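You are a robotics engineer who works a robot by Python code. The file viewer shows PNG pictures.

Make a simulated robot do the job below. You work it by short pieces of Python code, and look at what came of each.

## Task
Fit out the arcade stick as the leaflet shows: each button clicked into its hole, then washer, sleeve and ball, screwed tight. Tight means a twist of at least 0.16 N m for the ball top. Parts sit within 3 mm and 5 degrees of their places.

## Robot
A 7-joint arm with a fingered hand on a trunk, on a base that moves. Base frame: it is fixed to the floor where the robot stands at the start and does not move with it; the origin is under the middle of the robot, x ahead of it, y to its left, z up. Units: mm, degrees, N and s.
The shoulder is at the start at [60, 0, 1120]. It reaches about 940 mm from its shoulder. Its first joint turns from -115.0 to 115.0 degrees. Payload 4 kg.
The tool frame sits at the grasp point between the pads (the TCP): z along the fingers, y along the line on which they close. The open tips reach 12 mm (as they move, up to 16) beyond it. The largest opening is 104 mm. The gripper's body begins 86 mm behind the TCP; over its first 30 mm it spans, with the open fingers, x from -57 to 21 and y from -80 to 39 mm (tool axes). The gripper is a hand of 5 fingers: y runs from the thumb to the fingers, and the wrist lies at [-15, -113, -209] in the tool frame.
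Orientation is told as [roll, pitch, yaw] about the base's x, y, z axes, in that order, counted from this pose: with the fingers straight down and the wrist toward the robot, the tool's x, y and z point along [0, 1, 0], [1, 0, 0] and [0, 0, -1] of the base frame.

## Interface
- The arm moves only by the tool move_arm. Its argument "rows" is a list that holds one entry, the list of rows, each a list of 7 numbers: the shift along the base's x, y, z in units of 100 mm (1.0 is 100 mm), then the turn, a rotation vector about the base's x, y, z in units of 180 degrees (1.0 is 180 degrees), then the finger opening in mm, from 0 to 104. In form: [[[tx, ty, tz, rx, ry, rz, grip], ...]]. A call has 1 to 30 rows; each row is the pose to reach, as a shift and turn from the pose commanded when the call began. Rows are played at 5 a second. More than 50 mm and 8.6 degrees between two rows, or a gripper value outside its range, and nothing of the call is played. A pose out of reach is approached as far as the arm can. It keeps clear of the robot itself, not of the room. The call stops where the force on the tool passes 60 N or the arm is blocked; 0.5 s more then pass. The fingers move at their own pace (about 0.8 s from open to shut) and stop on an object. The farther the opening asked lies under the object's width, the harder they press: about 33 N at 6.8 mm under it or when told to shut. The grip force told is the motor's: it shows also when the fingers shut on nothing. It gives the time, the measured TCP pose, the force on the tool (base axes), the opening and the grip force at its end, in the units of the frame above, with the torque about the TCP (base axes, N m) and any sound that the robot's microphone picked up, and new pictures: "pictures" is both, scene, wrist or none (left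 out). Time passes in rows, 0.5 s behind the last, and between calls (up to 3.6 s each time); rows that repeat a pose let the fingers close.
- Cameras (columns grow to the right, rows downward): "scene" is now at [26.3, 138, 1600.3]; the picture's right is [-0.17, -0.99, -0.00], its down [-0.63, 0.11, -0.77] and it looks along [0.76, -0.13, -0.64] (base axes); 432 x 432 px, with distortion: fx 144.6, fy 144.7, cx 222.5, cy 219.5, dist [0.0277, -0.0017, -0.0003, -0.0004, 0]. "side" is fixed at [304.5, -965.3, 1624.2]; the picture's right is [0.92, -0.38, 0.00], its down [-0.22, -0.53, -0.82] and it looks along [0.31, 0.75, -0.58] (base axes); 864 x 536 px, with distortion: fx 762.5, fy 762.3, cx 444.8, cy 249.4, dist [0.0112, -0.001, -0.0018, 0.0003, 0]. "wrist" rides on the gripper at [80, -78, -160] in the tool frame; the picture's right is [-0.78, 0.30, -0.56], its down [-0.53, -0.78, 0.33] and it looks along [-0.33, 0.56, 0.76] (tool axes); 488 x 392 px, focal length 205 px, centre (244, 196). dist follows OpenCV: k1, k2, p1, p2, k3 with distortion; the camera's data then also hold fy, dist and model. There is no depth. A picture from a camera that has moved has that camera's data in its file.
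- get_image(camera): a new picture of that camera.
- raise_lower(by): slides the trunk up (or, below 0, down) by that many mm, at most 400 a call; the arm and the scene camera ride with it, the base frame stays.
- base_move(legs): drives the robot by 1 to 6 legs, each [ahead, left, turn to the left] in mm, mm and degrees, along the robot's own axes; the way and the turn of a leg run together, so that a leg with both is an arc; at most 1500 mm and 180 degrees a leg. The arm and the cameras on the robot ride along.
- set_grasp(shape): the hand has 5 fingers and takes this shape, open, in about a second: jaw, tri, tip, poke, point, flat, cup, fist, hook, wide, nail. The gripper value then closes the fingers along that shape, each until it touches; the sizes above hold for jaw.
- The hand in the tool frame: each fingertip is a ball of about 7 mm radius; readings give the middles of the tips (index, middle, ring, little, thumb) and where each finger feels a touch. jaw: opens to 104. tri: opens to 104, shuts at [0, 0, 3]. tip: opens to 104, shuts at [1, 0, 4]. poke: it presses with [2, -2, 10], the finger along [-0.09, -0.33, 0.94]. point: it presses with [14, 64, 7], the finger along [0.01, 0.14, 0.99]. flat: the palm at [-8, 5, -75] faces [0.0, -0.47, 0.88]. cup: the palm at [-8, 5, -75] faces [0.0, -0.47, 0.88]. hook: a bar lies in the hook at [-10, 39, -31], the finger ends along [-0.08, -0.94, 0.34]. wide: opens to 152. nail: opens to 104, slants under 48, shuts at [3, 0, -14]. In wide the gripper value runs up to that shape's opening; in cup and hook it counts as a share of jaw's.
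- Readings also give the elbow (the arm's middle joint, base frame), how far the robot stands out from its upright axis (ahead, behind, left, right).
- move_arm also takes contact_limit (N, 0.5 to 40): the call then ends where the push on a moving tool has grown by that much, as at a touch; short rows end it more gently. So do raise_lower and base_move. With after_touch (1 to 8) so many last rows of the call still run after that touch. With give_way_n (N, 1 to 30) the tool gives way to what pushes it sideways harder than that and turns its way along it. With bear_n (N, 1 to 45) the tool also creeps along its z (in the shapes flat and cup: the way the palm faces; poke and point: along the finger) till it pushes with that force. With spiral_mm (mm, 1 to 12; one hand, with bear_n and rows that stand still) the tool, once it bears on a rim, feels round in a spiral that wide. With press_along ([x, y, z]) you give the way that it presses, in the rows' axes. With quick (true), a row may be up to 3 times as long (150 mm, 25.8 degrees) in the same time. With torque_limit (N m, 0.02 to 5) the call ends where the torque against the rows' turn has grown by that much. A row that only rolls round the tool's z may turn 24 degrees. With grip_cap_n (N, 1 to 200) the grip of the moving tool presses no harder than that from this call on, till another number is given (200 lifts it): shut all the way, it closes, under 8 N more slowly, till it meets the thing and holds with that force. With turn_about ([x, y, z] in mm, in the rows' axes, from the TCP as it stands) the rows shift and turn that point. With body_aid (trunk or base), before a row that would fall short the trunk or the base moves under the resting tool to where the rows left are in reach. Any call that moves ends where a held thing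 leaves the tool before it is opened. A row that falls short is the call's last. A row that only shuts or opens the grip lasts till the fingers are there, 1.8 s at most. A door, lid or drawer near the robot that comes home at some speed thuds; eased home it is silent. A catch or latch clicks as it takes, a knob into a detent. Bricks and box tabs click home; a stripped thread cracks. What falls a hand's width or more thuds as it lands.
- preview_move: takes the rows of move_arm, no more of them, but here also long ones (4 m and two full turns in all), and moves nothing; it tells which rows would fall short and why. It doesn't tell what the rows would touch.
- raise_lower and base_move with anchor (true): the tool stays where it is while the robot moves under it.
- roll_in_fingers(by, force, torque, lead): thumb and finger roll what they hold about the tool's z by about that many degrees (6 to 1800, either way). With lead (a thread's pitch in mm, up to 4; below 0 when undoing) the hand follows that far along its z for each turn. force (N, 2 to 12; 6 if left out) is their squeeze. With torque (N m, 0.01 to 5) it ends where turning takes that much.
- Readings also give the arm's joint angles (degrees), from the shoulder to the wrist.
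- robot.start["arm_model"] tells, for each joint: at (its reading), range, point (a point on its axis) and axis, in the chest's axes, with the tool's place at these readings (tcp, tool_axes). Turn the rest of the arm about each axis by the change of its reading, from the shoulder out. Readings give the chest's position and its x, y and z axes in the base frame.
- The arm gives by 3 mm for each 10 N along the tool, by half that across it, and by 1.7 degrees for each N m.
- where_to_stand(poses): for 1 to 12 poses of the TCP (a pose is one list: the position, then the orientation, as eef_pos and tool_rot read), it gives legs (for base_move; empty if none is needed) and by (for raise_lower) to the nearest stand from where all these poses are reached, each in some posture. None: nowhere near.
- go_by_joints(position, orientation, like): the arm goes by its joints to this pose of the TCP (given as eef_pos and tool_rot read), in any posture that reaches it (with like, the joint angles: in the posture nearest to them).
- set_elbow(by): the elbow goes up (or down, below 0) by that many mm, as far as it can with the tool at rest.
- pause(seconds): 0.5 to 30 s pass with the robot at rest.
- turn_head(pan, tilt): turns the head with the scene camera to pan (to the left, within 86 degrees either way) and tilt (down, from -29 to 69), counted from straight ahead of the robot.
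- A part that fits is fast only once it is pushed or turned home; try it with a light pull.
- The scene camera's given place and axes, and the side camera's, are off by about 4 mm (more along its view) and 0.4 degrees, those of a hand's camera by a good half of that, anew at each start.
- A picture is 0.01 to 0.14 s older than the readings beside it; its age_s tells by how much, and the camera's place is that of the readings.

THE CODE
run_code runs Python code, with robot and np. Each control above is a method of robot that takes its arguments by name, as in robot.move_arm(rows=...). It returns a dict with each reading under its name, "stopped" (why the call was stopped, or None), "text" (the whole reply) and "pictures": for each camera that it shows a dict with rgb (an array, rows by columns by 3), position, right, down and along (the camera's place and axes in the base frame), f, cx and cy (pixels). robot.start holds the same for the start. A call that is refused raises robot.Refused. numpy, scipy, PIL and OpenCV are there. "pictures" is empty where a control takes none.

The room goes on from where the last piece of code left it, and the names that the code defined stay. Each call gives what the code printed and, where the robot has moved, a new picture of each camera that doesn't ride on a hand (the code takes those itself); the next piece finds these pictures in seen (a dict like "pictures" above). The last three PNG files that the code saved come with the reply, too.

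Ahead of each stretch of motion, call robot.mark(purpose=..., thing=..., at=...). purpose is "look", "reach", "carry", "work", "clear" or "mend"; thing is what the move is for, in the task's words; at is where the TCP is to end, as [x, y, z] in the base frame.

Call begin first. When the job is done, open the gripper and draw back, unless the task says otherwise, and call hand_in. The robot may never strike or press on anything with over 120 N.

Request:
begin()

```text
The code runs in /workdir/runs/start0.
clock: 0.0
eef_pos: [427.5, -293.2, 1030.8]
tool_rot: [0.1, 0.0, 0.0]
contact_force: [-0.2, -0.4, -0.5]
moment: [-0.04, -0.01, 0.04]
opening: 103.7
grip_force: 0.0
shape: jaw
fingertips: [[5.3, 57.9, 3.4], [-11.1, 59.1, 3.4], [-28.1, 58.7, 0.1], [-42.5, 56.9, -18.8], [0.4, -58.3, 1.6]]
joint angles: [52.4, 19.7, 2.3, 107.1, 47.5, 37.9, -84.9]
elbow: [134.2, -90.5, 1451.4]
trunk travel left (down, up): [-700.0, 290.0]
robot x, y, heading: [1.1, 1.4, 0.1]
stands out: [504.0, 276.0, 276.0, 357.0]
chest position: [1.3, -0.4, 1120.0]
chest axes: [[1.0, 0.0, -0.0008], [0.0, 1.0, 0.0003], [0.0008, -0.0003, 1.0]]
head pan, tilt: [-9.6, 39.7]
at 0 s; pictures: scene, side
```

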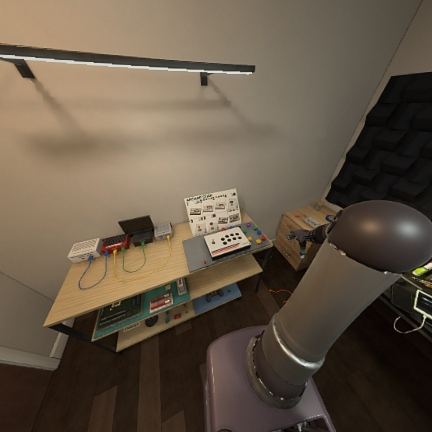

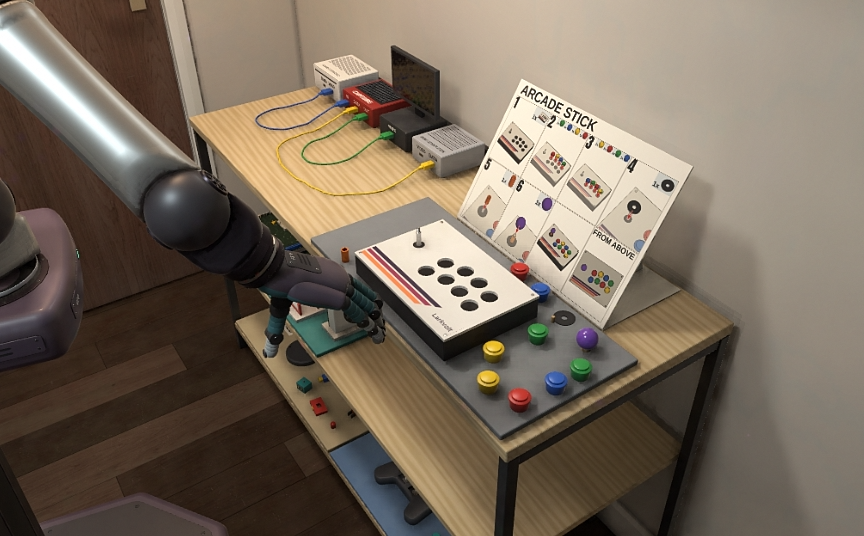

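```python
import numpy as np, cv2
from PIL import Image
print(robot.start.keys())
print(robot.start['arm_model'])
for k,v in robot.start['pictures'].items():
    print(k,{a:b for a,b in v.items() if a!='rgb'})
r=robot.get_image(camera='side')
print(r.keys()); print(r['text'])
side=r['pictures']['side']
im=Image.fromarray(side['rgb'])
im.crop((440,60,720,340)).resize((1120,1120),Image.LANCZOS).save('a.png')
im.crop((320,190,660,450)).resize((1360,1040),Image.LANCZOS).save('b.png')
w=robot.get_image(camera='wrist')['pictures']['wrist']
print({a:b for a,b in w.items() if a!='rgb'})
Image.fromarray(w['rgb']).resize((976,784),Image.LANCZOS).save('c.png')
```

```text
dict_keys(['stopped', 'text', 'clock', 'eef_pos', 'tool_rot', 'contact_force', 'moment', 'opening', 'grip_force', 'shape', 'fingertips', 'joint angles', 'elbow', 'trunk travel left (down, up)', 'robot x, y, heading', 'stands out', 'chest position', 'chest axes', 'head pan, tilt', 'pictures', 'arm_model'])
{'at': [52.45, 19.66, 2.3, 107.09, 47.45, 37.87, -84.95], 'range': [[-112.0, 112.0], [-18.0, 155.0], [-147.0, 147.0], [2.0, 152.0], [-164.0, 164.0], [-115.0, 115.0], [-172.0, 172.0]], 'point': [[59.1, 0.3, -99.8], [59.1, 0.4, 0.2], [80.5, -27.6, 99.1], [130.5, -92.9, 329.9], [188.6, -161.4, 262.9], [312.1, -306.9, 120.8], [354.3, -306.9, 64.9]], 'axis': [[0.0008, -0.0003, -1.0], [0.7928, 0.6095, 0.0005], [0.2042, -0.2664, 0.942], [0.7691, 0.6389, 0.0139], [0.5188, -0.6115, -0.5974], [0.795, 0.0882, 0.6002], [0.6025, -0.0001, -0.7981]], 'slides': [False, False, False, False, False, False, False], 'tcp': [425.8, -291.9, -88.4], 'tool_axes': [[0.0, 1.0, -0.0001], [1.0, 0.0, 0.0009], [0.0009, -0.0001, -1.0]]}
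scene {'position': array([  26.3,  138. , 1600.3]), 'right': array([-1.661e-01, -9.861e-01, -2.000e-04]), 'down': array([-0.6301,  0.1063, -0.7692]), 'along': array([ 0.7585, -0.1277, -0.639 ]), 'f': 144.6, 'cx': 222.5, 'cy': 219.5, 'fy': 144.7, 'dist': array([ 0.0277, -0.0017, -0.0003, -0.0004,  0.    ]), 'model': 'radial', 'age_s': 0.114}
wrist {'position': array([ 350.8, -212.1, 1190.5]), 'right': array([ 0.2962, -0.7763,  0.5564]), 'down': array([-0.7778, -0.5342, -0.3311]), 'along': array([ 0.5543, -0.3347, -0.7621]), 'f': 204.8, 'cx': 244.0, 'cy': 196.0, 'age_s': 0.12}
side {'position': array([ 304.5, -965.3, 1624.2]), 'right': array([ 0.9235, -0.3837,  0.    ]), 'down': array([-0.2216, -0.5335, -0.8163]), 'along': array([ 0.3132,  0.7538, -0.5777]), 'f': 762.5, 'cx': 444.8, 'cy': 249.4, 'fy': 762.3, 'dist': array([ 0.0112, -0.001 , -0.0018,  0.0003,  0.    ]), 'model': 'radial', 'age_s': 0.11}
dict_keys(['stopped', 'text', 'taken', 'pictures'])
taken
{'position': array([ 350.8, -212.1, 1190.5]), 'right': array([ 0.2962, -0.7763,  0.5564]), 'down': array([-0.7778, -0.5342, -0.3311]), 'along': array([ 0.5543, -0.3347, -0.7621]), 'f': 204.8, 'cx': 244.0, 'cy': 196.0, 'age_s': 0.12}
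at 0 s; pictures: a.png, b.png, c.png
```

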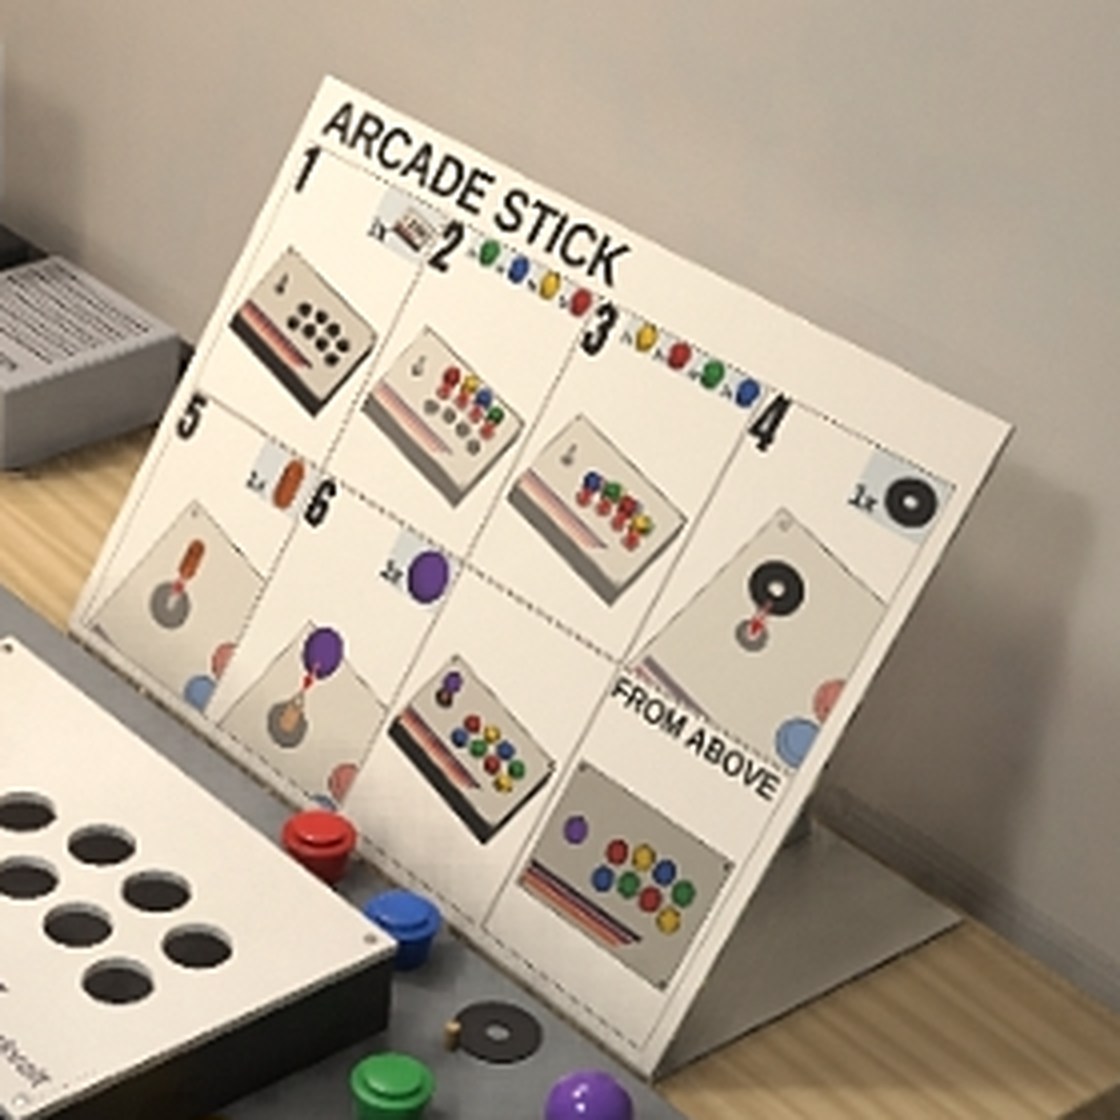

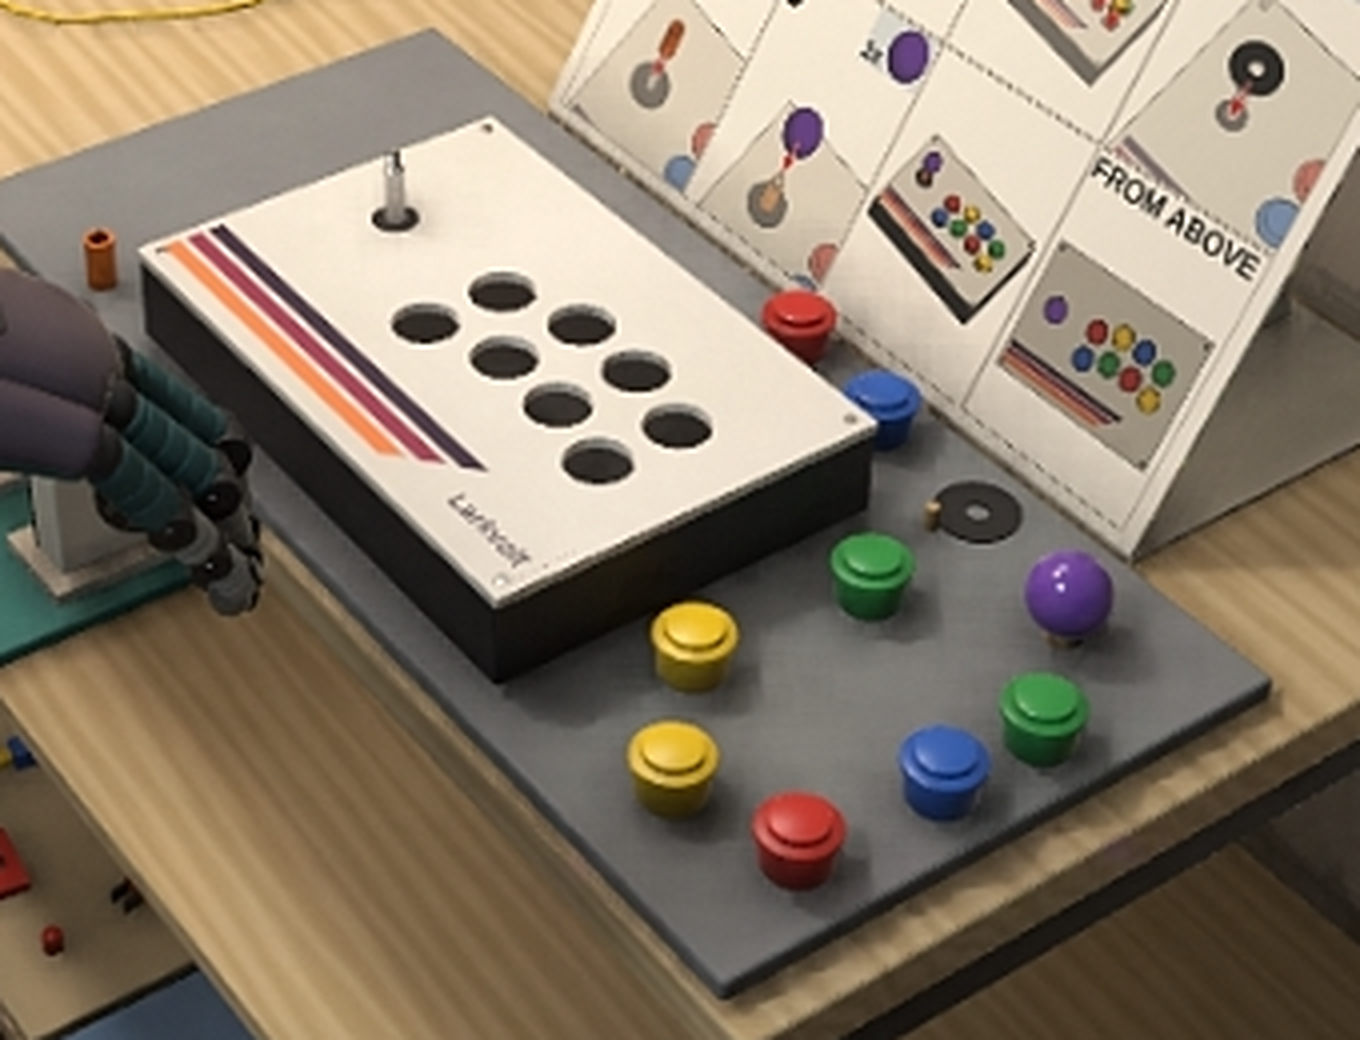

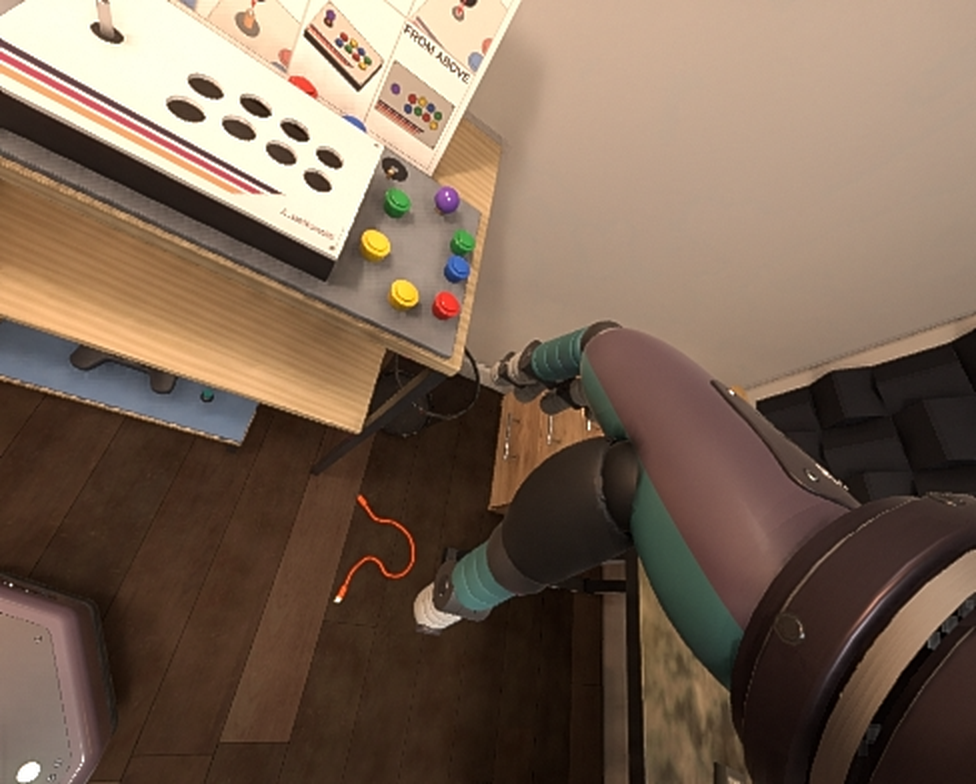

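```python
def grab(cam,n=6):
    ps=[robot.get_image(camera=cam)['pictures'][cam] for _ in range(n)]
    p=dict(ps[-1]); p['rgb']=np.mean([q['rgb'].astype(float) for q in ps],0).round().astype(np.uint8)
    return p
def Kd(p):
    K=np.array([[p['f'],0,p['cx']],[0,p.get('fy',p['f']),p['cy']],[0,0,1.]])
    return K,np.array(p.get('dist',np.zeros(5)),float)
def Rm(p):
    R=np.array([p['right'],p['down'],p['along']],float)
    u,s,vt=np.linalg.svd(R); return u@vt
def ray(p,uv):
    K,d=Kd(p)
    x=cv2.undistortPoints(np.array([[uv]],float),K,d)[0,0]
    v=Rm(p).T@np.array([x[0],x[1],1.]); return np.array(p['position'],float),v/np.linalg.norm(v)
def proj(p,X):
    K,d=Kd(p); X=np.atleast_2d(np.array(X,float))
    Xc=(X-p['position'])@Rm(p).T
    uv,_=cv2.projectPoints(Xc,np.zeros(3),np.zeros(3),K,d); return uv[:,0]
def onz(p,uv,z):
    o,v=ray(p,uv); return o+v*(z-o[2])/v[2]
def tri(obs):
    A=np.zeros((3,3));b=np.zeros(3);rs=[]
    for p,uv in obs:
        o,v=ray(p,uv);M=np.eye(3)-np.outer(v,v);A+=M;b+=M@o;rs.append((o,M))
    X=np.linalg.solve(A,b)
    return X,[np.linalg.norm(M@(X-o)) for o,M in rs]
def crop(p,box,s,name,grid=10,pts=None,gain=1.0):
    x0,y0,x1,y1=box
    a=p['rgb'][y0:y1,x0:x1]
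    if gain!=1.0: a=(255*(a/255.)**(1/gain)).astype(np.uint8)
    a=cv2.resize(a,None,fx=s,fy=s,interpolation=cv2.INTER_CUBIC).copy()
    if grid:
        for x in range((x0//grid+1)*grid,x1,grid):
            X=int((x-x0+.5)*s); cv2.line(a,(X,0),(X,8),(0,255,255),1)
            if x%(2*grid)==0: cv2.putText(a,str(x),(X-12,20),0,.4,(0,255,255),1)
        for y in range((y0//grid+1)*grid,y1,grid):
            Y=int((y-y0+.5)*s); cv2.line(a,(0,Y),(8,Y),(0,255,255),1)
            if y%(2*grid)==0: cv2.putText(a,str(y),(10,Y+4),0,.4,(0,255,255),1)
    if pts is not None:
        for u,v in pts:
            cv2.circle(a,(int(round((u-x0+.5)*s-.5)),int(round((v-y0+.5)*s-.5))),1,(255,0,255),-1)
    Image.fromarray(a).save(name)
S0=grab('side',10);W0=grab('wrist',10);C0=grab('scene',10)
crop(S0,(470,240,650,430),6,'a.png')
crop(W0,(20,0,260,190),5,'b.png')
crop(S0,(330,210,550,370),6,'c.png')
```

```text
at 0 s; pictures: a.png, b.png, c.png
```

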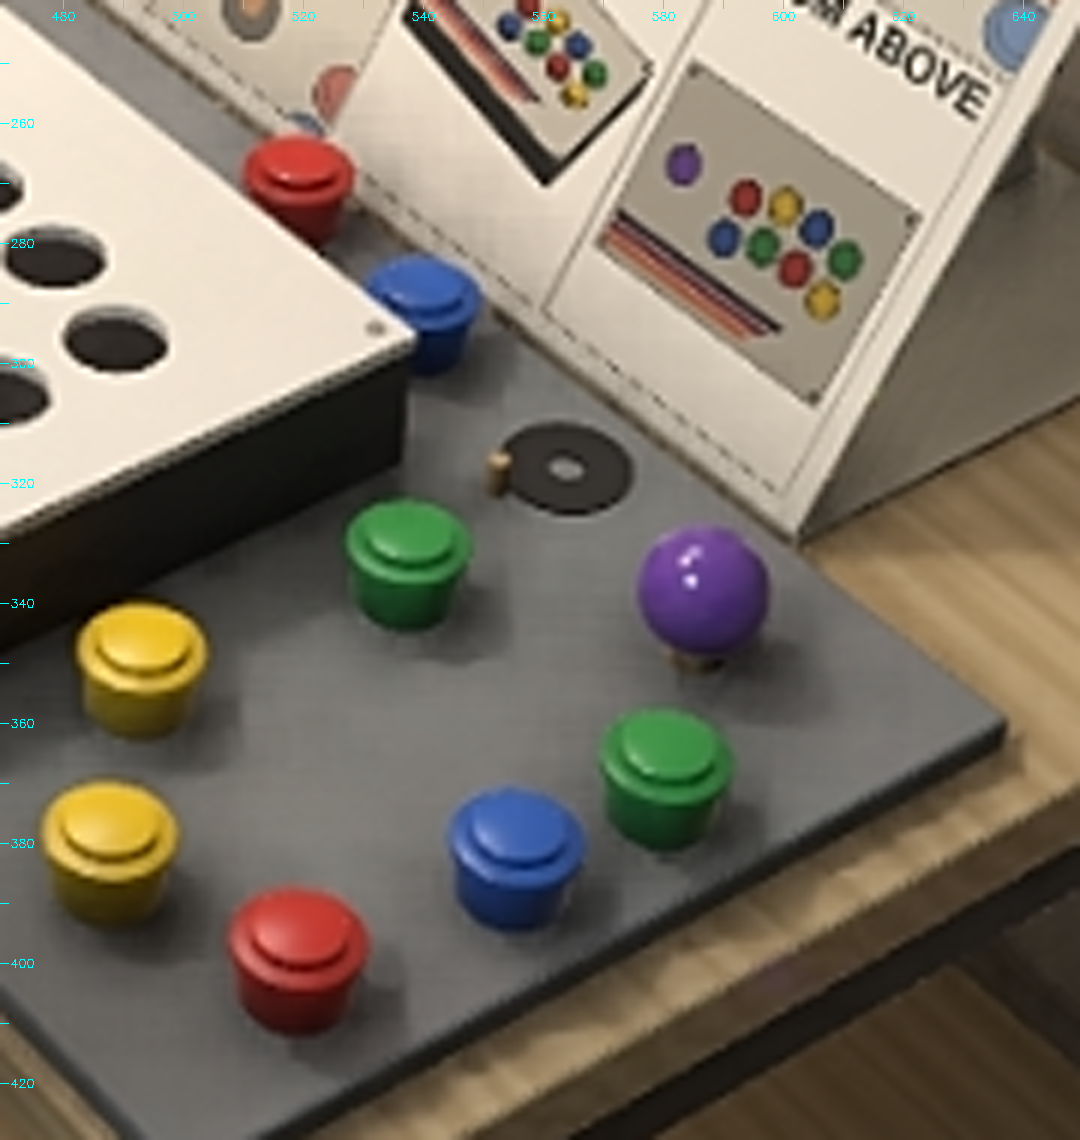

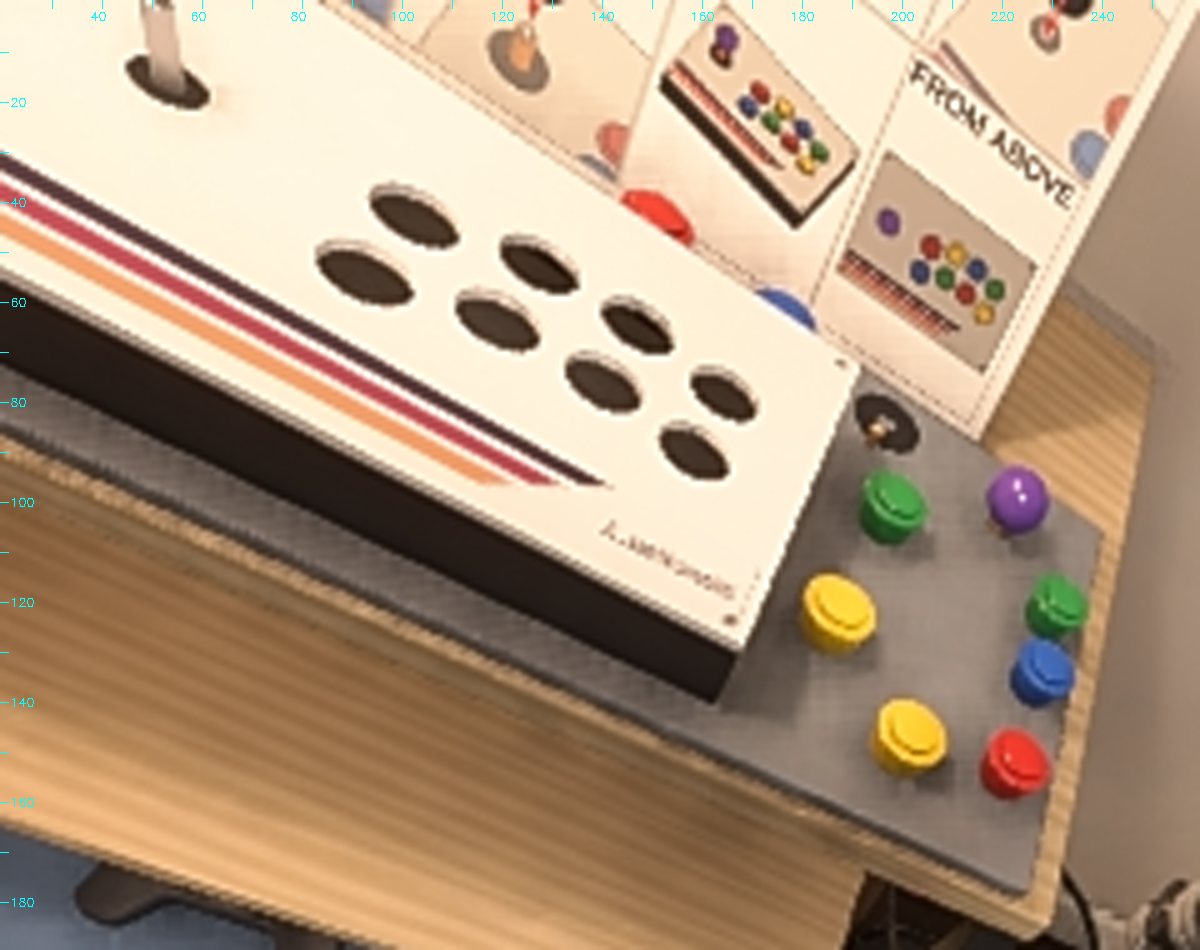

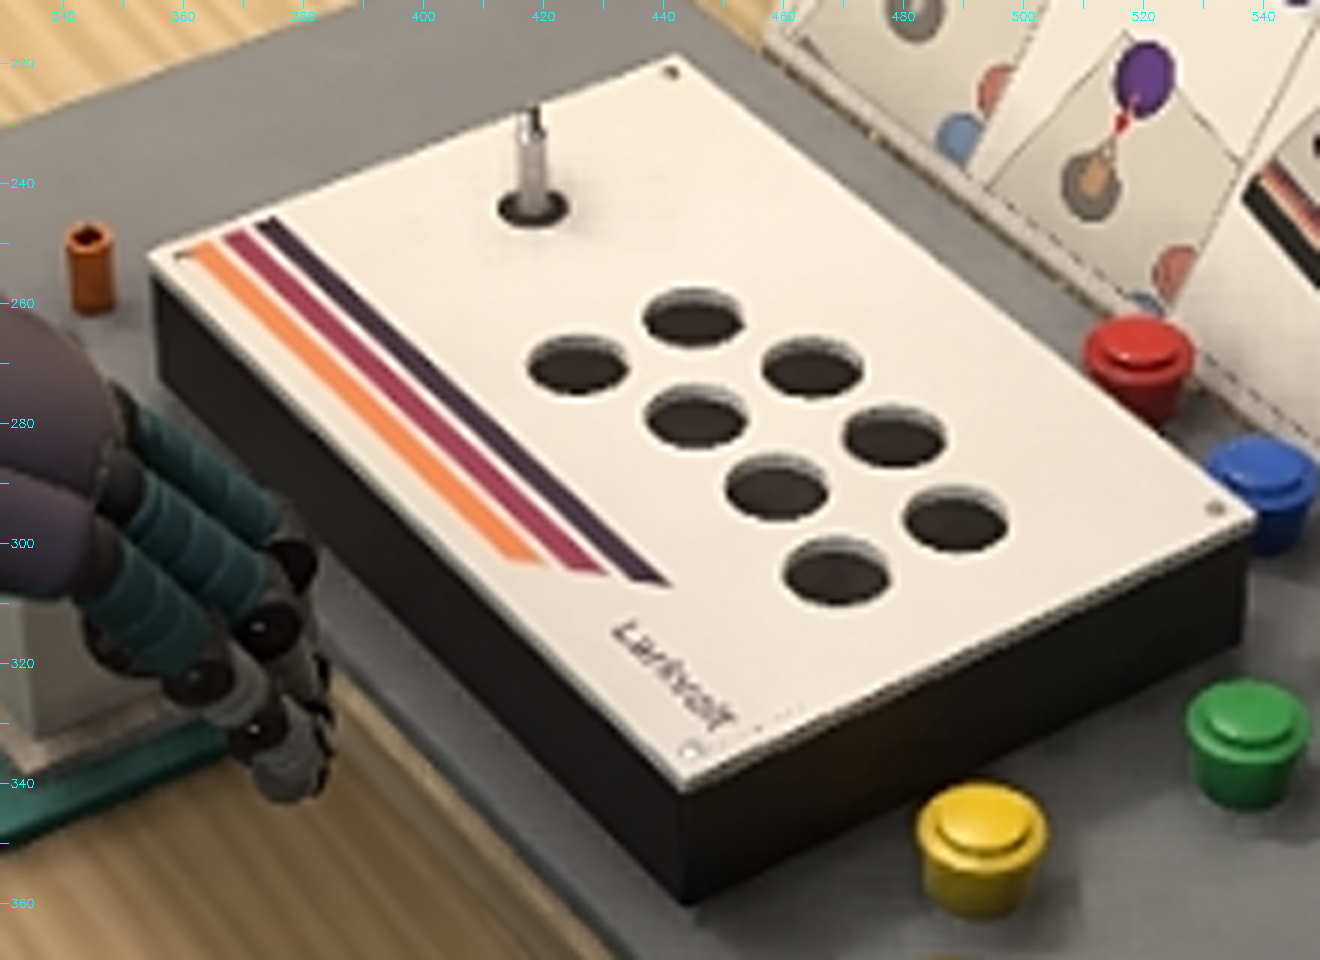

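```python
def cs(X,Y): return (330+(X+.5)/6-.5,210+(Y+.5)/6-.5)
def as_(X,Y): return (470+(X+.5)/6-.5,240+(Y+.5)/6-.5)
def bw(X,Y): return (20+(X+.5)/5-.5,(Y+.5)/5-.5)
P={
'hB1':(cs(693,317),bw(414,214)),'hB2':(cs(812,367),bw(539,263)),'hB3':(cs(893,436),bw(637,324)),'hB4':(cs(955,518),bw(723,392)),
'hF1':(cs(578,364),bw(364,271)),'hF2':(cs(695,416),bw(497,318)),'hF3':(cs(776,487),bw(602,380)),'hF4':(cs(836,570),bw(694,449)),
'shaft':(cs(533,207),bw(167,81)),
'c_fr':(cs(683,780),bw(739,640)),'c_br':(cs(1256,515),bw(861,362)),'c_fr_low':(cs(688,905),bw(715,703)),
'Y1':(as_(144,638),bw(843,603)),'Y2':(as_(111,820),bw(914,729)),'R1':(as_(301,929),bw(1020,757)),'B1':(as_(518,826),bw(1048,665)),
'G2':(as_(668,745),bw(1062,598)),'G1':(as_(410,533),bw(899,495)),'ball':(as_(704,592),bw(1018,498)),'washer':(as_(566,468),bw(886,423)),
'peg':(as_(499,457),bw(880,427)),'R2':(as_(300,160),bw(660,207)),'B2':(as_(424,283),bw(785,305)),'matbr':(as_(1005,722),bw(1103,533)),'leaf_br':(as_(798,545),bw(978,440))}
T0={}
for k,(a,b) in P.items():
    X,e=tri([(S0,a),(W0,b)]);T0[k]=X;print(k,X.round(1),np.round(e,1), proj(C0,X).round(1))
crop(C0,(175,180,285,280),10,'a.png',pts=proj(C0,list(T0.values())))
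```

```text
hB1 [716.1  23.9 838.4] [0.2 0.2] [[222.2 239.2]]
hB2 [738.2 -11.6 838.4] [0.2 0.2] [[226.6 236.3]]
hB3 [746.5 -49.3 838.1] [0.3 0.3] [[231.4 234.9]]
hB4 [746.9 -89.1 838.2] [0.3 0.3] [[236.7 234.2]]
hF1 [677.   15.6 838.3] [0.2 0.2] [[224.3 243.2]]
hF2 [698.6 -19.8 838.5] [0.4 0.4] [[228.8 240.2]]
hF3 [707.2 -57.6 838.1] [0.5 0.5] [[233.7 238.7]]
hF4 [707.4 -97.9 839. ] [0.4 0.4] [[239.2 237.9]]
shaft [692.9  93.4 838.6] [0.1 0.1] [[212.8 242.9]]
c_fr [ 638.5 -157.5  837.3] [1.1 1.1] [[250.3 244.4]]
c_br [ 823.8 -119.5  838.9] [1.1 1.1] [[238.1 226.7]]
c_fr_low [ 638.6 -159.1  794. ] [0.1 0.1] [[249.7 248.4]]
Y1 [ 714.9 -176.5  812.2] [0. 0.] [[249.1 238.4]]
Y2 [ 678.4 -233.5  812.1] [0.2 0.2] [[258.3 241.1]]
R1 [ 705.8 -283.5  810.7] [0.2 0.2] [[263.4 237.6]]
B1 [ 771.2 -273.4  810.9] [0.5 0.5] [[258.9 231.7]]
G2 [ 820.9 -262.4  810.6] [0.4 0.4] [[255.4 227.5]]
G1 [ 798.8 -166.1  812.1] [0.2 0.2] [[244.5 230.7]]
ball [ 861.1 -214.4  810.6] [1. 1.] [[248.1 224.9]]
washer [ 866.7 -135.2  788.3] [0.1 0.1] [[238.3 227.5]]
peg [ 843.1 -137.1  801.9] [0.4 0.4] [[239.3 228.2]]
R2 [848.2  -5.5 813.6] [1. 1.] [[223.1 228.6]]
B2 [855.2 -70.1 812. ] [1.2 1.2] [[230.9 227.2]]
matbr [ 922.9 -267.6  786.9] [0.3 0.3] [[251.5 221.5]]
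leaf_br [ 917.6 -177.9  780. ] [2.4 2.4] [[241.6 223.7]]
at 0 s; pictures: a.png
```

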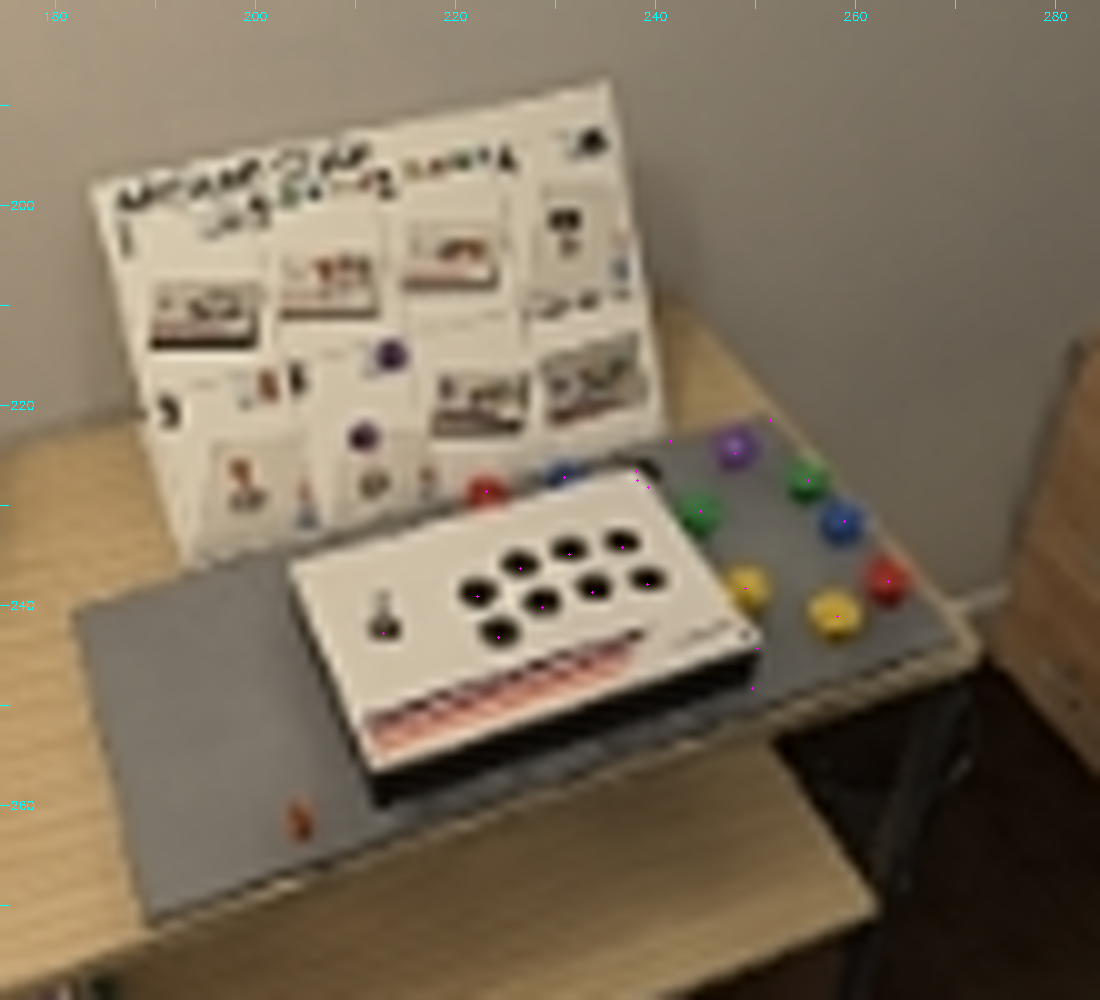

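```python
def ac(X,Y): return (175+(X+.5)/10-.5,180+(Y+.5)/10-.5)
print('sleeve top',tri([(S0,cs(88,236)),(C0,ac(298,808))]), 'sleeve bottom', onz(S0,cs(94,304),787))
print('leaf TL',tri([(S0,(521.5,78.5)),(C0,ac(88,183))]))
print('leaf TR',tri([(S0,(693,166.5)),(C0,ac(610,78))]))
print('leaf BL',onz(S0,cs(762,45),783),'BR',onz(S0,as_(798,545),783))
print('mat FR',onz(S0,(500.5,436),787),'mat BL',onz(S0,(428,197),787),'mat FL',onz(C0,ac(148,922),787),onz(S0,(310,238),787))
print('table FR',onz(S0,(508,460),781),onz(C0,ac(982,660),781),'FL',onz(S0,(189,118),781),onz(C0,(43,324),781))
print('case', [onz(S0,cs(*q),838.4).round(1) for q in [(683,780),(1256,515),(678,52),(147,256)]])
for q in [(180,248),(205,270),(168,300)]: print('cable',onz(W0,q,0))
print('leg',onz(W0,(158,236),0))
print('cabinet',onz(W0,(246,254),0),onz(C0,(297,271),0),onz(C0,(275,247),0))
print('right table',onz(C0,(385,320),0),onz(C0,(388,287),750))
crop(C0,(0,150,432,432),3,'a.png',grid=20,gain=1.6)
crop(W0,(0,0,488,392),2,'b.png',grid=20,gain=1.6)
crop(S0,(0,200,760,536),2,'c.png',grid=20,gain=1.6)
```

```text
sleeve top (array([574.18262176, 160.99696807, 817.85990448]), [np.float64(2.1098610633160275), np.float64(2.1098610633161132)]) sleeve bottom [573.65942645 165.88810404 787.        ]
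leaf TL (array([ 978.30110412,  267.97327077, 1042.11163551]), [np.float64(1.773315538649581), np.float64(1.7733155386493253)])
leaf TR (array([1066.08499385, -145.79885271, 1044.41781747]), [np.float64(4.015194552878728), np.float64(4.015194552878555)])
leaf BL [826.26128439 228.10834246 783.        ] BR [ 912.96690232 -183.31596439  783.        ]
mat FR [ 655.86992564 -324.58963354  787.        ] mat BL [798.98819968 316.99124761 787.        ] mat FL [532.69863948 258.31271928 787.        ] [531.40726587 262.75289361 787.        ]
table FR [ 649.25952809 -362.24086521  781.        ] [ 646.22614966 -336.51249221  781.        ] FL [385.51807905 911.83805    781.        ] [390.67730691 918.51925359 781.        ]
case [array([ 637. , -159.6,  838.4]), array([ 823.1, -120.3,  838.4]), array([765.8, 155.9, 838.4]), array([578.5, 113.7, 838.4])]
cable [ 6.59166339e+02 -4.77896748e+02  2.27373675e-13]
cable [ 612.14240614 -669.99134412    0.        ]
cable [ 402.49317598 -545.02354353    0.        ]
leg [ 662.866257   -339.01563405    0.        ]
cabinet [ 822.41853173 -903.03740603    0.        ] [ 820.1739589  -905.32134154    0.        ] [1207.44727174 -808.59365661    0.        ]
right table [  244.48991691 -1420.62190418     0.        ] [ 276.70565626 -871.42341753  750.        ]
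at 0 s; pictures: a.png, b.png, c.png
```

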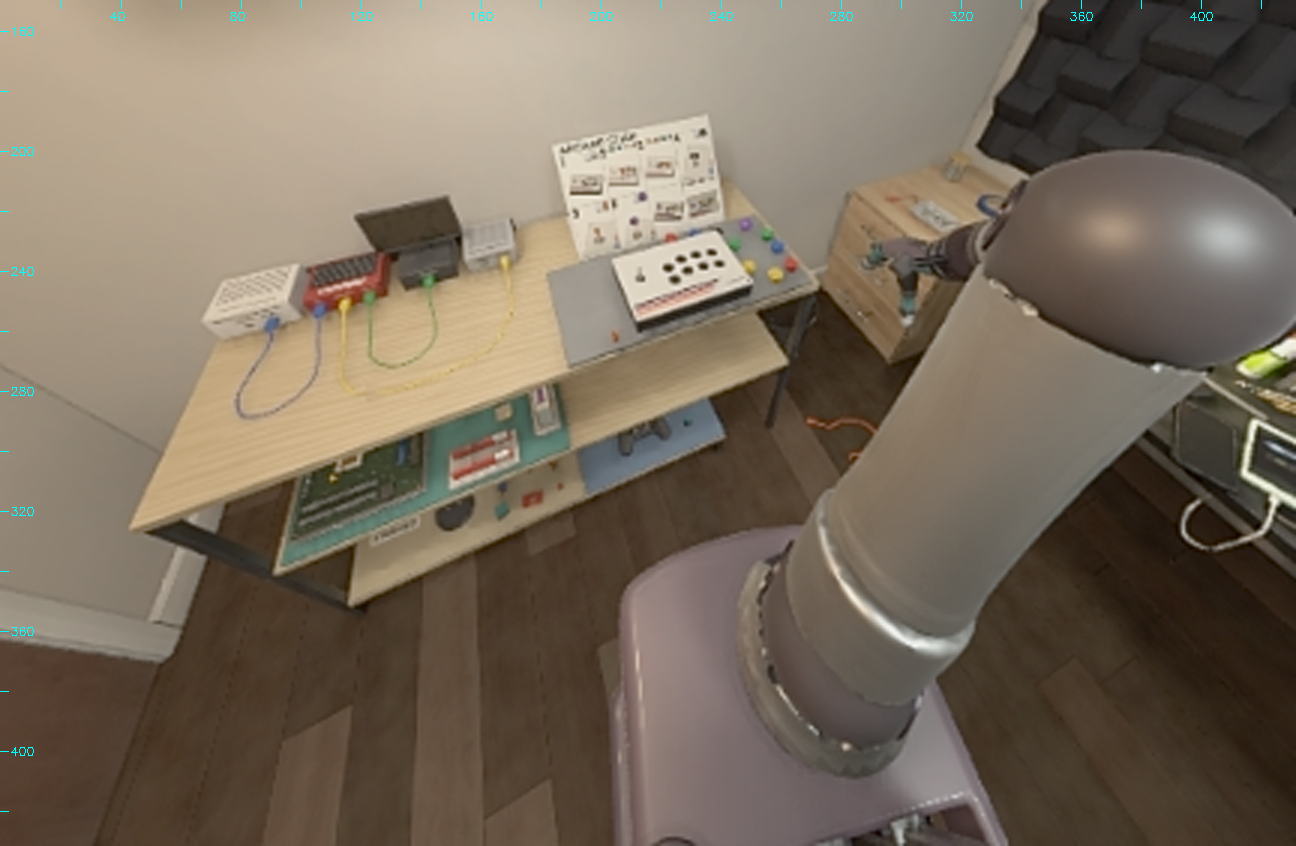

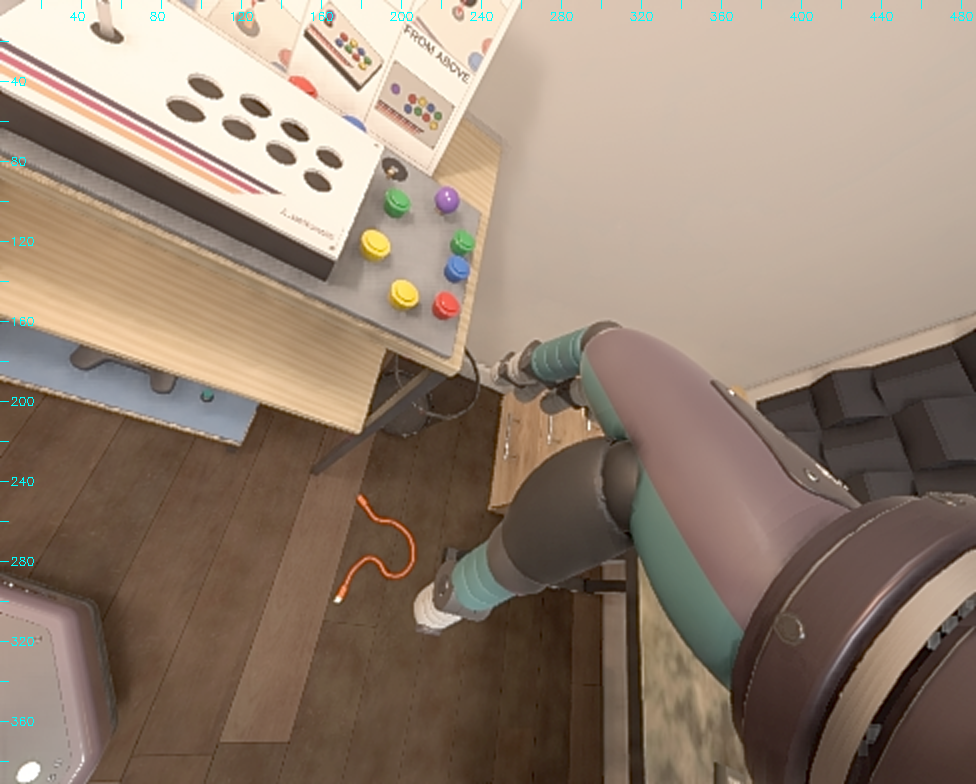

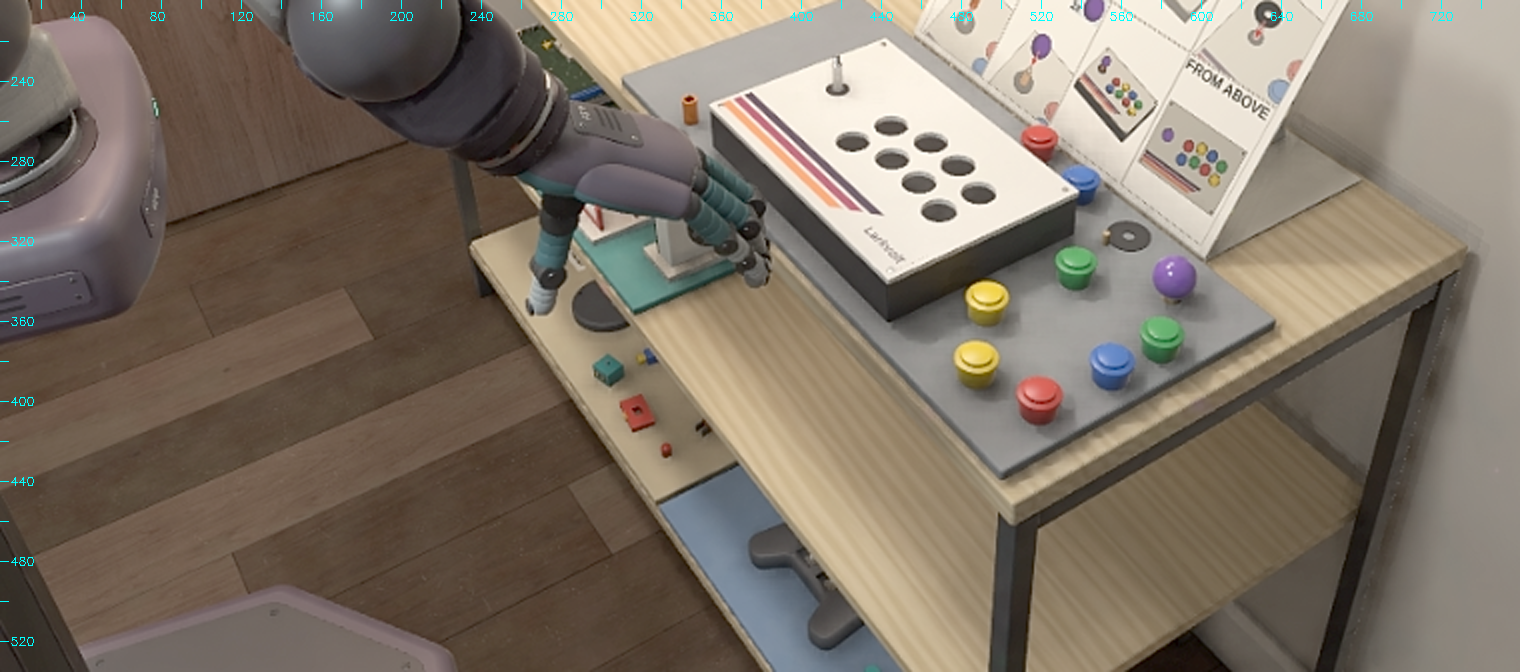

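```python
from scipy.spatial.transform import Rotation as Rot
from scipy.optimize import least_squares
AM=robot.start['arm_model']
q0=np.array(AM['at']);rng=np.array(AM['range']);pts_=np.array(AM['point']);axs=np.array(AM['axis'])
R0=np.array([[0,1,0],[1,0,0],[0,0,-1.]]).T
def fk(q):
    p=np.array(AM['tcp'],float);R=np.array(AM['tool_axes']).T; el=pts_[3].copy()
    for i in range(6,-1,-1):
        r=Rot.from_rotvec(axs[i]/np.linalg.norm(axs[i])*np.radians(q[i]-q0[i])).as_matrix()
        p=pts_[i]+r@(p-pts_[i]);R=r@R
        if i<3: el=pts_[i]+r@(el-pts_[i])
    return p,R,el
def Rtool(rpy): return Rot.from_euler('xyz',rpy,degrees=True).as_matrix()@R0
TH=11.9
U=np.array([np.cos(np.radians(TH)),np.sin(np.radians(TH)),0]);V=np.array([-U[1],U[0],0]);Z=np.array([0,0,1.])
def uv(X): X=np.array(X,float); return np.array([X@U,X@V,X[2]])
def xy(u,v,z): return u*U+v*V+z*Z
def ik(p,R,qs):
    def f(q):
        a,b,_=fk(q)
        return np.r_[a-p,300*Rot.from_matrix(b@R.T).as_rotvec(),0.02*(q-qs)]
    s=least_squares(f,qs,bounds=(rng[:,0],rng[:,1])); return s.x,np.linalg.norm(s.fun[:6])
for k in T0: print(k,uv(T0[k]).round(1))
for (bu,bv) in [(180,-190),(200,-230)]:
    print('base',bu,bv)
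    for name,(u,v,z),psi in [('R1',(632,-423,806),0),('G2',(749,-426,806),0),('hB1',(705,-124,850),0),('R2',(829,-180,806),90),('R2',(829,-180,806),-90),('w',(820,-311,790),90),('w',(820,-311,790),-90),('ball',(798,-387,810),0),('sl',(595,44,810),0),('sl',(595,44,810),90),('shaft',(697,-51,880),0)]:
        q=q0.copy()
        for t in np.linspace(0.2,1,5):
            q,e=ik(np.array([u-bu,v-bv,z-1120]),Rtool([0,0,psi*t]),q)
        print(name,psi,q.round(0),round(e,1),fk(q)[2].round(0))
```

```text
hB1 [ 705.6 -124.3  838.4]
hB2 [ 719.9 -163.6  838.4]
hB3 [ 720.3 -202.1  838.1]
hB4 [ 712.5 -241.2  838.2]
hF1 [ 665.7 -124.3  838.3]
hF2 [ 679.6 -163.4  838.5]
hF3 [ 680.1 -202.2  838.1]
hF4 [ 672.  -241.6  839. ]
shaft [697.3 -51.5 838.6]
c_fr [ 592.3 -285.7  837.3]
c_br [ 781.5 -286.8  838.9]
c_fr_low [ 592.1 -287.4  794. ]
Y1 [ 663.1 -320.1  812.2]
Y2 [ 615.6 -368.4  812.1]
R1 [ 632.2 -422.9  810.7]
B1 [ 698.3 -426.6  810.9]
G2 [ 749.1 -426.   810.6]
G1 [ 747.4 -327.2  812.1]
ball [ 798.3 -387.4  810.6]
washer [ 820.2 -311.   788.3]
peg [ 796.8 -308.   801.9]
R2 [ 828.8 -180.3  813.6]
B2 [ 822.3 -245.   812. ]
matbr [ 847.9 -452.1  786.9]
leaf_br [ 861.2 -363.3  780. ]
base 180 -190
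R1 0 [ 76.  60.  41. 113.  27.  -8. -87.] 0.0 [ 132. -295.  174.]
G2 0 [ 52.  60.  27.  93.  46.   2. -90.] 0.0 [ 245. -239.  175.]
hB1 0 [ 16.  45.  29. 118.  46. -26. -52.] 0.0 [297. -70. 247.]
R2 90 [  18.   74.   18.   54.   21.   62. -113.] 0.0 [ 378. -105.   98.]
R2 -90 [ -2.  70.  19.  63. 121. -71. -48.] 0.0 [388.  14. 119.]
w 90 [  27.   80.   14.   43.   21.   74. -121.] 0.0 [ 367. -154.   61.]
w -90 [ 13.  70.  21.  68. 112. -64. -51.] 0.0 [380. -73. 120.]
ball 0 [ 39.  60.  20.  88.  52.   4. -85.] 0.0 [ 293. -191.  177.]
sl 0 [-17.  51.  27. 122.  59. -45. -34.] 0.0 [319.  81. 221.]
sl 90 [ 18.  62.  44. 110.  -6.  13. -79.] 0.0 [353. -97. 163.]
shaft 0 [ -0.  39.  23. 117.  64. -25. -56.] 0.0 [279.   1. 272.]
base 200 -230
R1 0 [ 77.  60.  43. 120.  20. -15. -79.] 0.0 [ 128. -294.  176.]
G2 0 [ 55.  60.  34. 101.  37.  -6. -82.] 0.0 [ 230. -249.  176.]
hB1 0 [  9.  44.  28. 120.  50. -30. -48.] 0.0 [300. -38. 251.]
R2 90 [  -3.   70.  -17.   63.   60.   68. -128.] 0.0 [388.  17. 120.]
R2 -90 [ -5.  69.  20.  66. 121. -73. -43.] 0.0 [385.  31. 124.]
w 90 [  29.   75.   21.   55.   15.   65. -119.] 0.0 [ 356. -162.   89.]
w -90 [ 11.  69.  24.  74. 110. -66. -45.] 0.0 [378. -64. 128.]
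ball 0 [ 43.  59.  28.  96.  44.  -5. -79.] 0.0 [ 279. -203.  181.]
sl 0 [-26.  51.  26. 119.  66. -46. -34.] 0.0 [305. 119. 219.]
sl 90 [ 11.  61.  43. 111.  -4.   8. -75.] 0.0 [361. -58. 168.]
shaft 0 [ -7.  39.  24. 117.  69. -29. -55.] 0.0 [277.  26. 273.]
at 0 s; pictures: none, as the robot has not moved
```

```python
robot.mark(purpose='reach',thing='red button',at=[693,-348,1031])
r=robot.base_move(legs=[[198,-170,11.9]])
print(r['text'])
r=robot.set_grasp(shape='tri')
print(r['text'])
W1=grab('wrist',8);S1=grab('side',8)
crop(W1,(0,0,488,392),3,'a.png',grid=20)
```

```text
clock: 2.2
eef_pos: [691.6, -344.4, 1031.0]
tool_rot: [0.1, 0.1, 12.4]
contact_force: [-0.5, 0.0, 0.0]
moment: [-0.04, -0.02, -0.01]
opening: 103.7
grip_force: 0.1
shape: jaw
fingertips: [[5.3, 57.9, 3.4], [-11.1, 59.1, 3.4], [-28.1, 58.7, 0.1], [-42.5, 56.9, -18.8], [0.4, -58.3, 1.6]]
joint angles: [52.4, 19.7, 2.3, 107.0, 47.3, 37.9, -84.8]
elbow: [363.7, -211.8, 1447.8]
trunk travel left (down, up): [-700.0, 290.0]
robot x, y, heading: [212.2, -149.3, 12.1]
stands out: [504.0, 276.0, 276.0, 358.0]
chest position: [211.9, -149.1, 1120.2]
chest axes: [[0.9771, 0.2128, -0.001], [-0.2128, 0.9771, 0.0004], [0.001, -0.0002, 1.0]]
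head pan, tilt: [-9.6, 39.7]
clock: 3.1
eef_pos: [691.6, -344.3, 1031.1]
tool_rot: [0.0, 0.1, 12.4]
contact_force: [-0.8, 0.2, 0.0]
moment: [0.01, 0.02, -0.01]
opening: 102.0
grip_force: 0.0
shape: tri
fingertips: [[9.0, 58.1, 2.6], [-8.1, 59.1, 4.0], [-24.8, -6.9, -52.2], [-36.8, -9.2, -56.5], [0.4, -58.3, 1.6]]
joint angles: [52.4, 19.7, 2.3, 107.1, 47.4, 37.9, -84.8]
elbow: [358.0, -212.3, 1450.5]
trunk travel left (down, up): [-700.0, 290.0]
robot x, y, heading: [212.4, -149.5, 12.1]
stands out: [504.0, 276.0, 276.0, 357.0]
chest position: [212.0, -149.2, 1120.2]
chest axes: [[0.9771, 0.2128, -0.0008], [-0.2128, 0.9771, 0.0003], [0.0009, -0.0001, 1.0]]
head pan, tilt: [-9.6, 39.7]
at 3 s; pictures: scene, side, a.png
```

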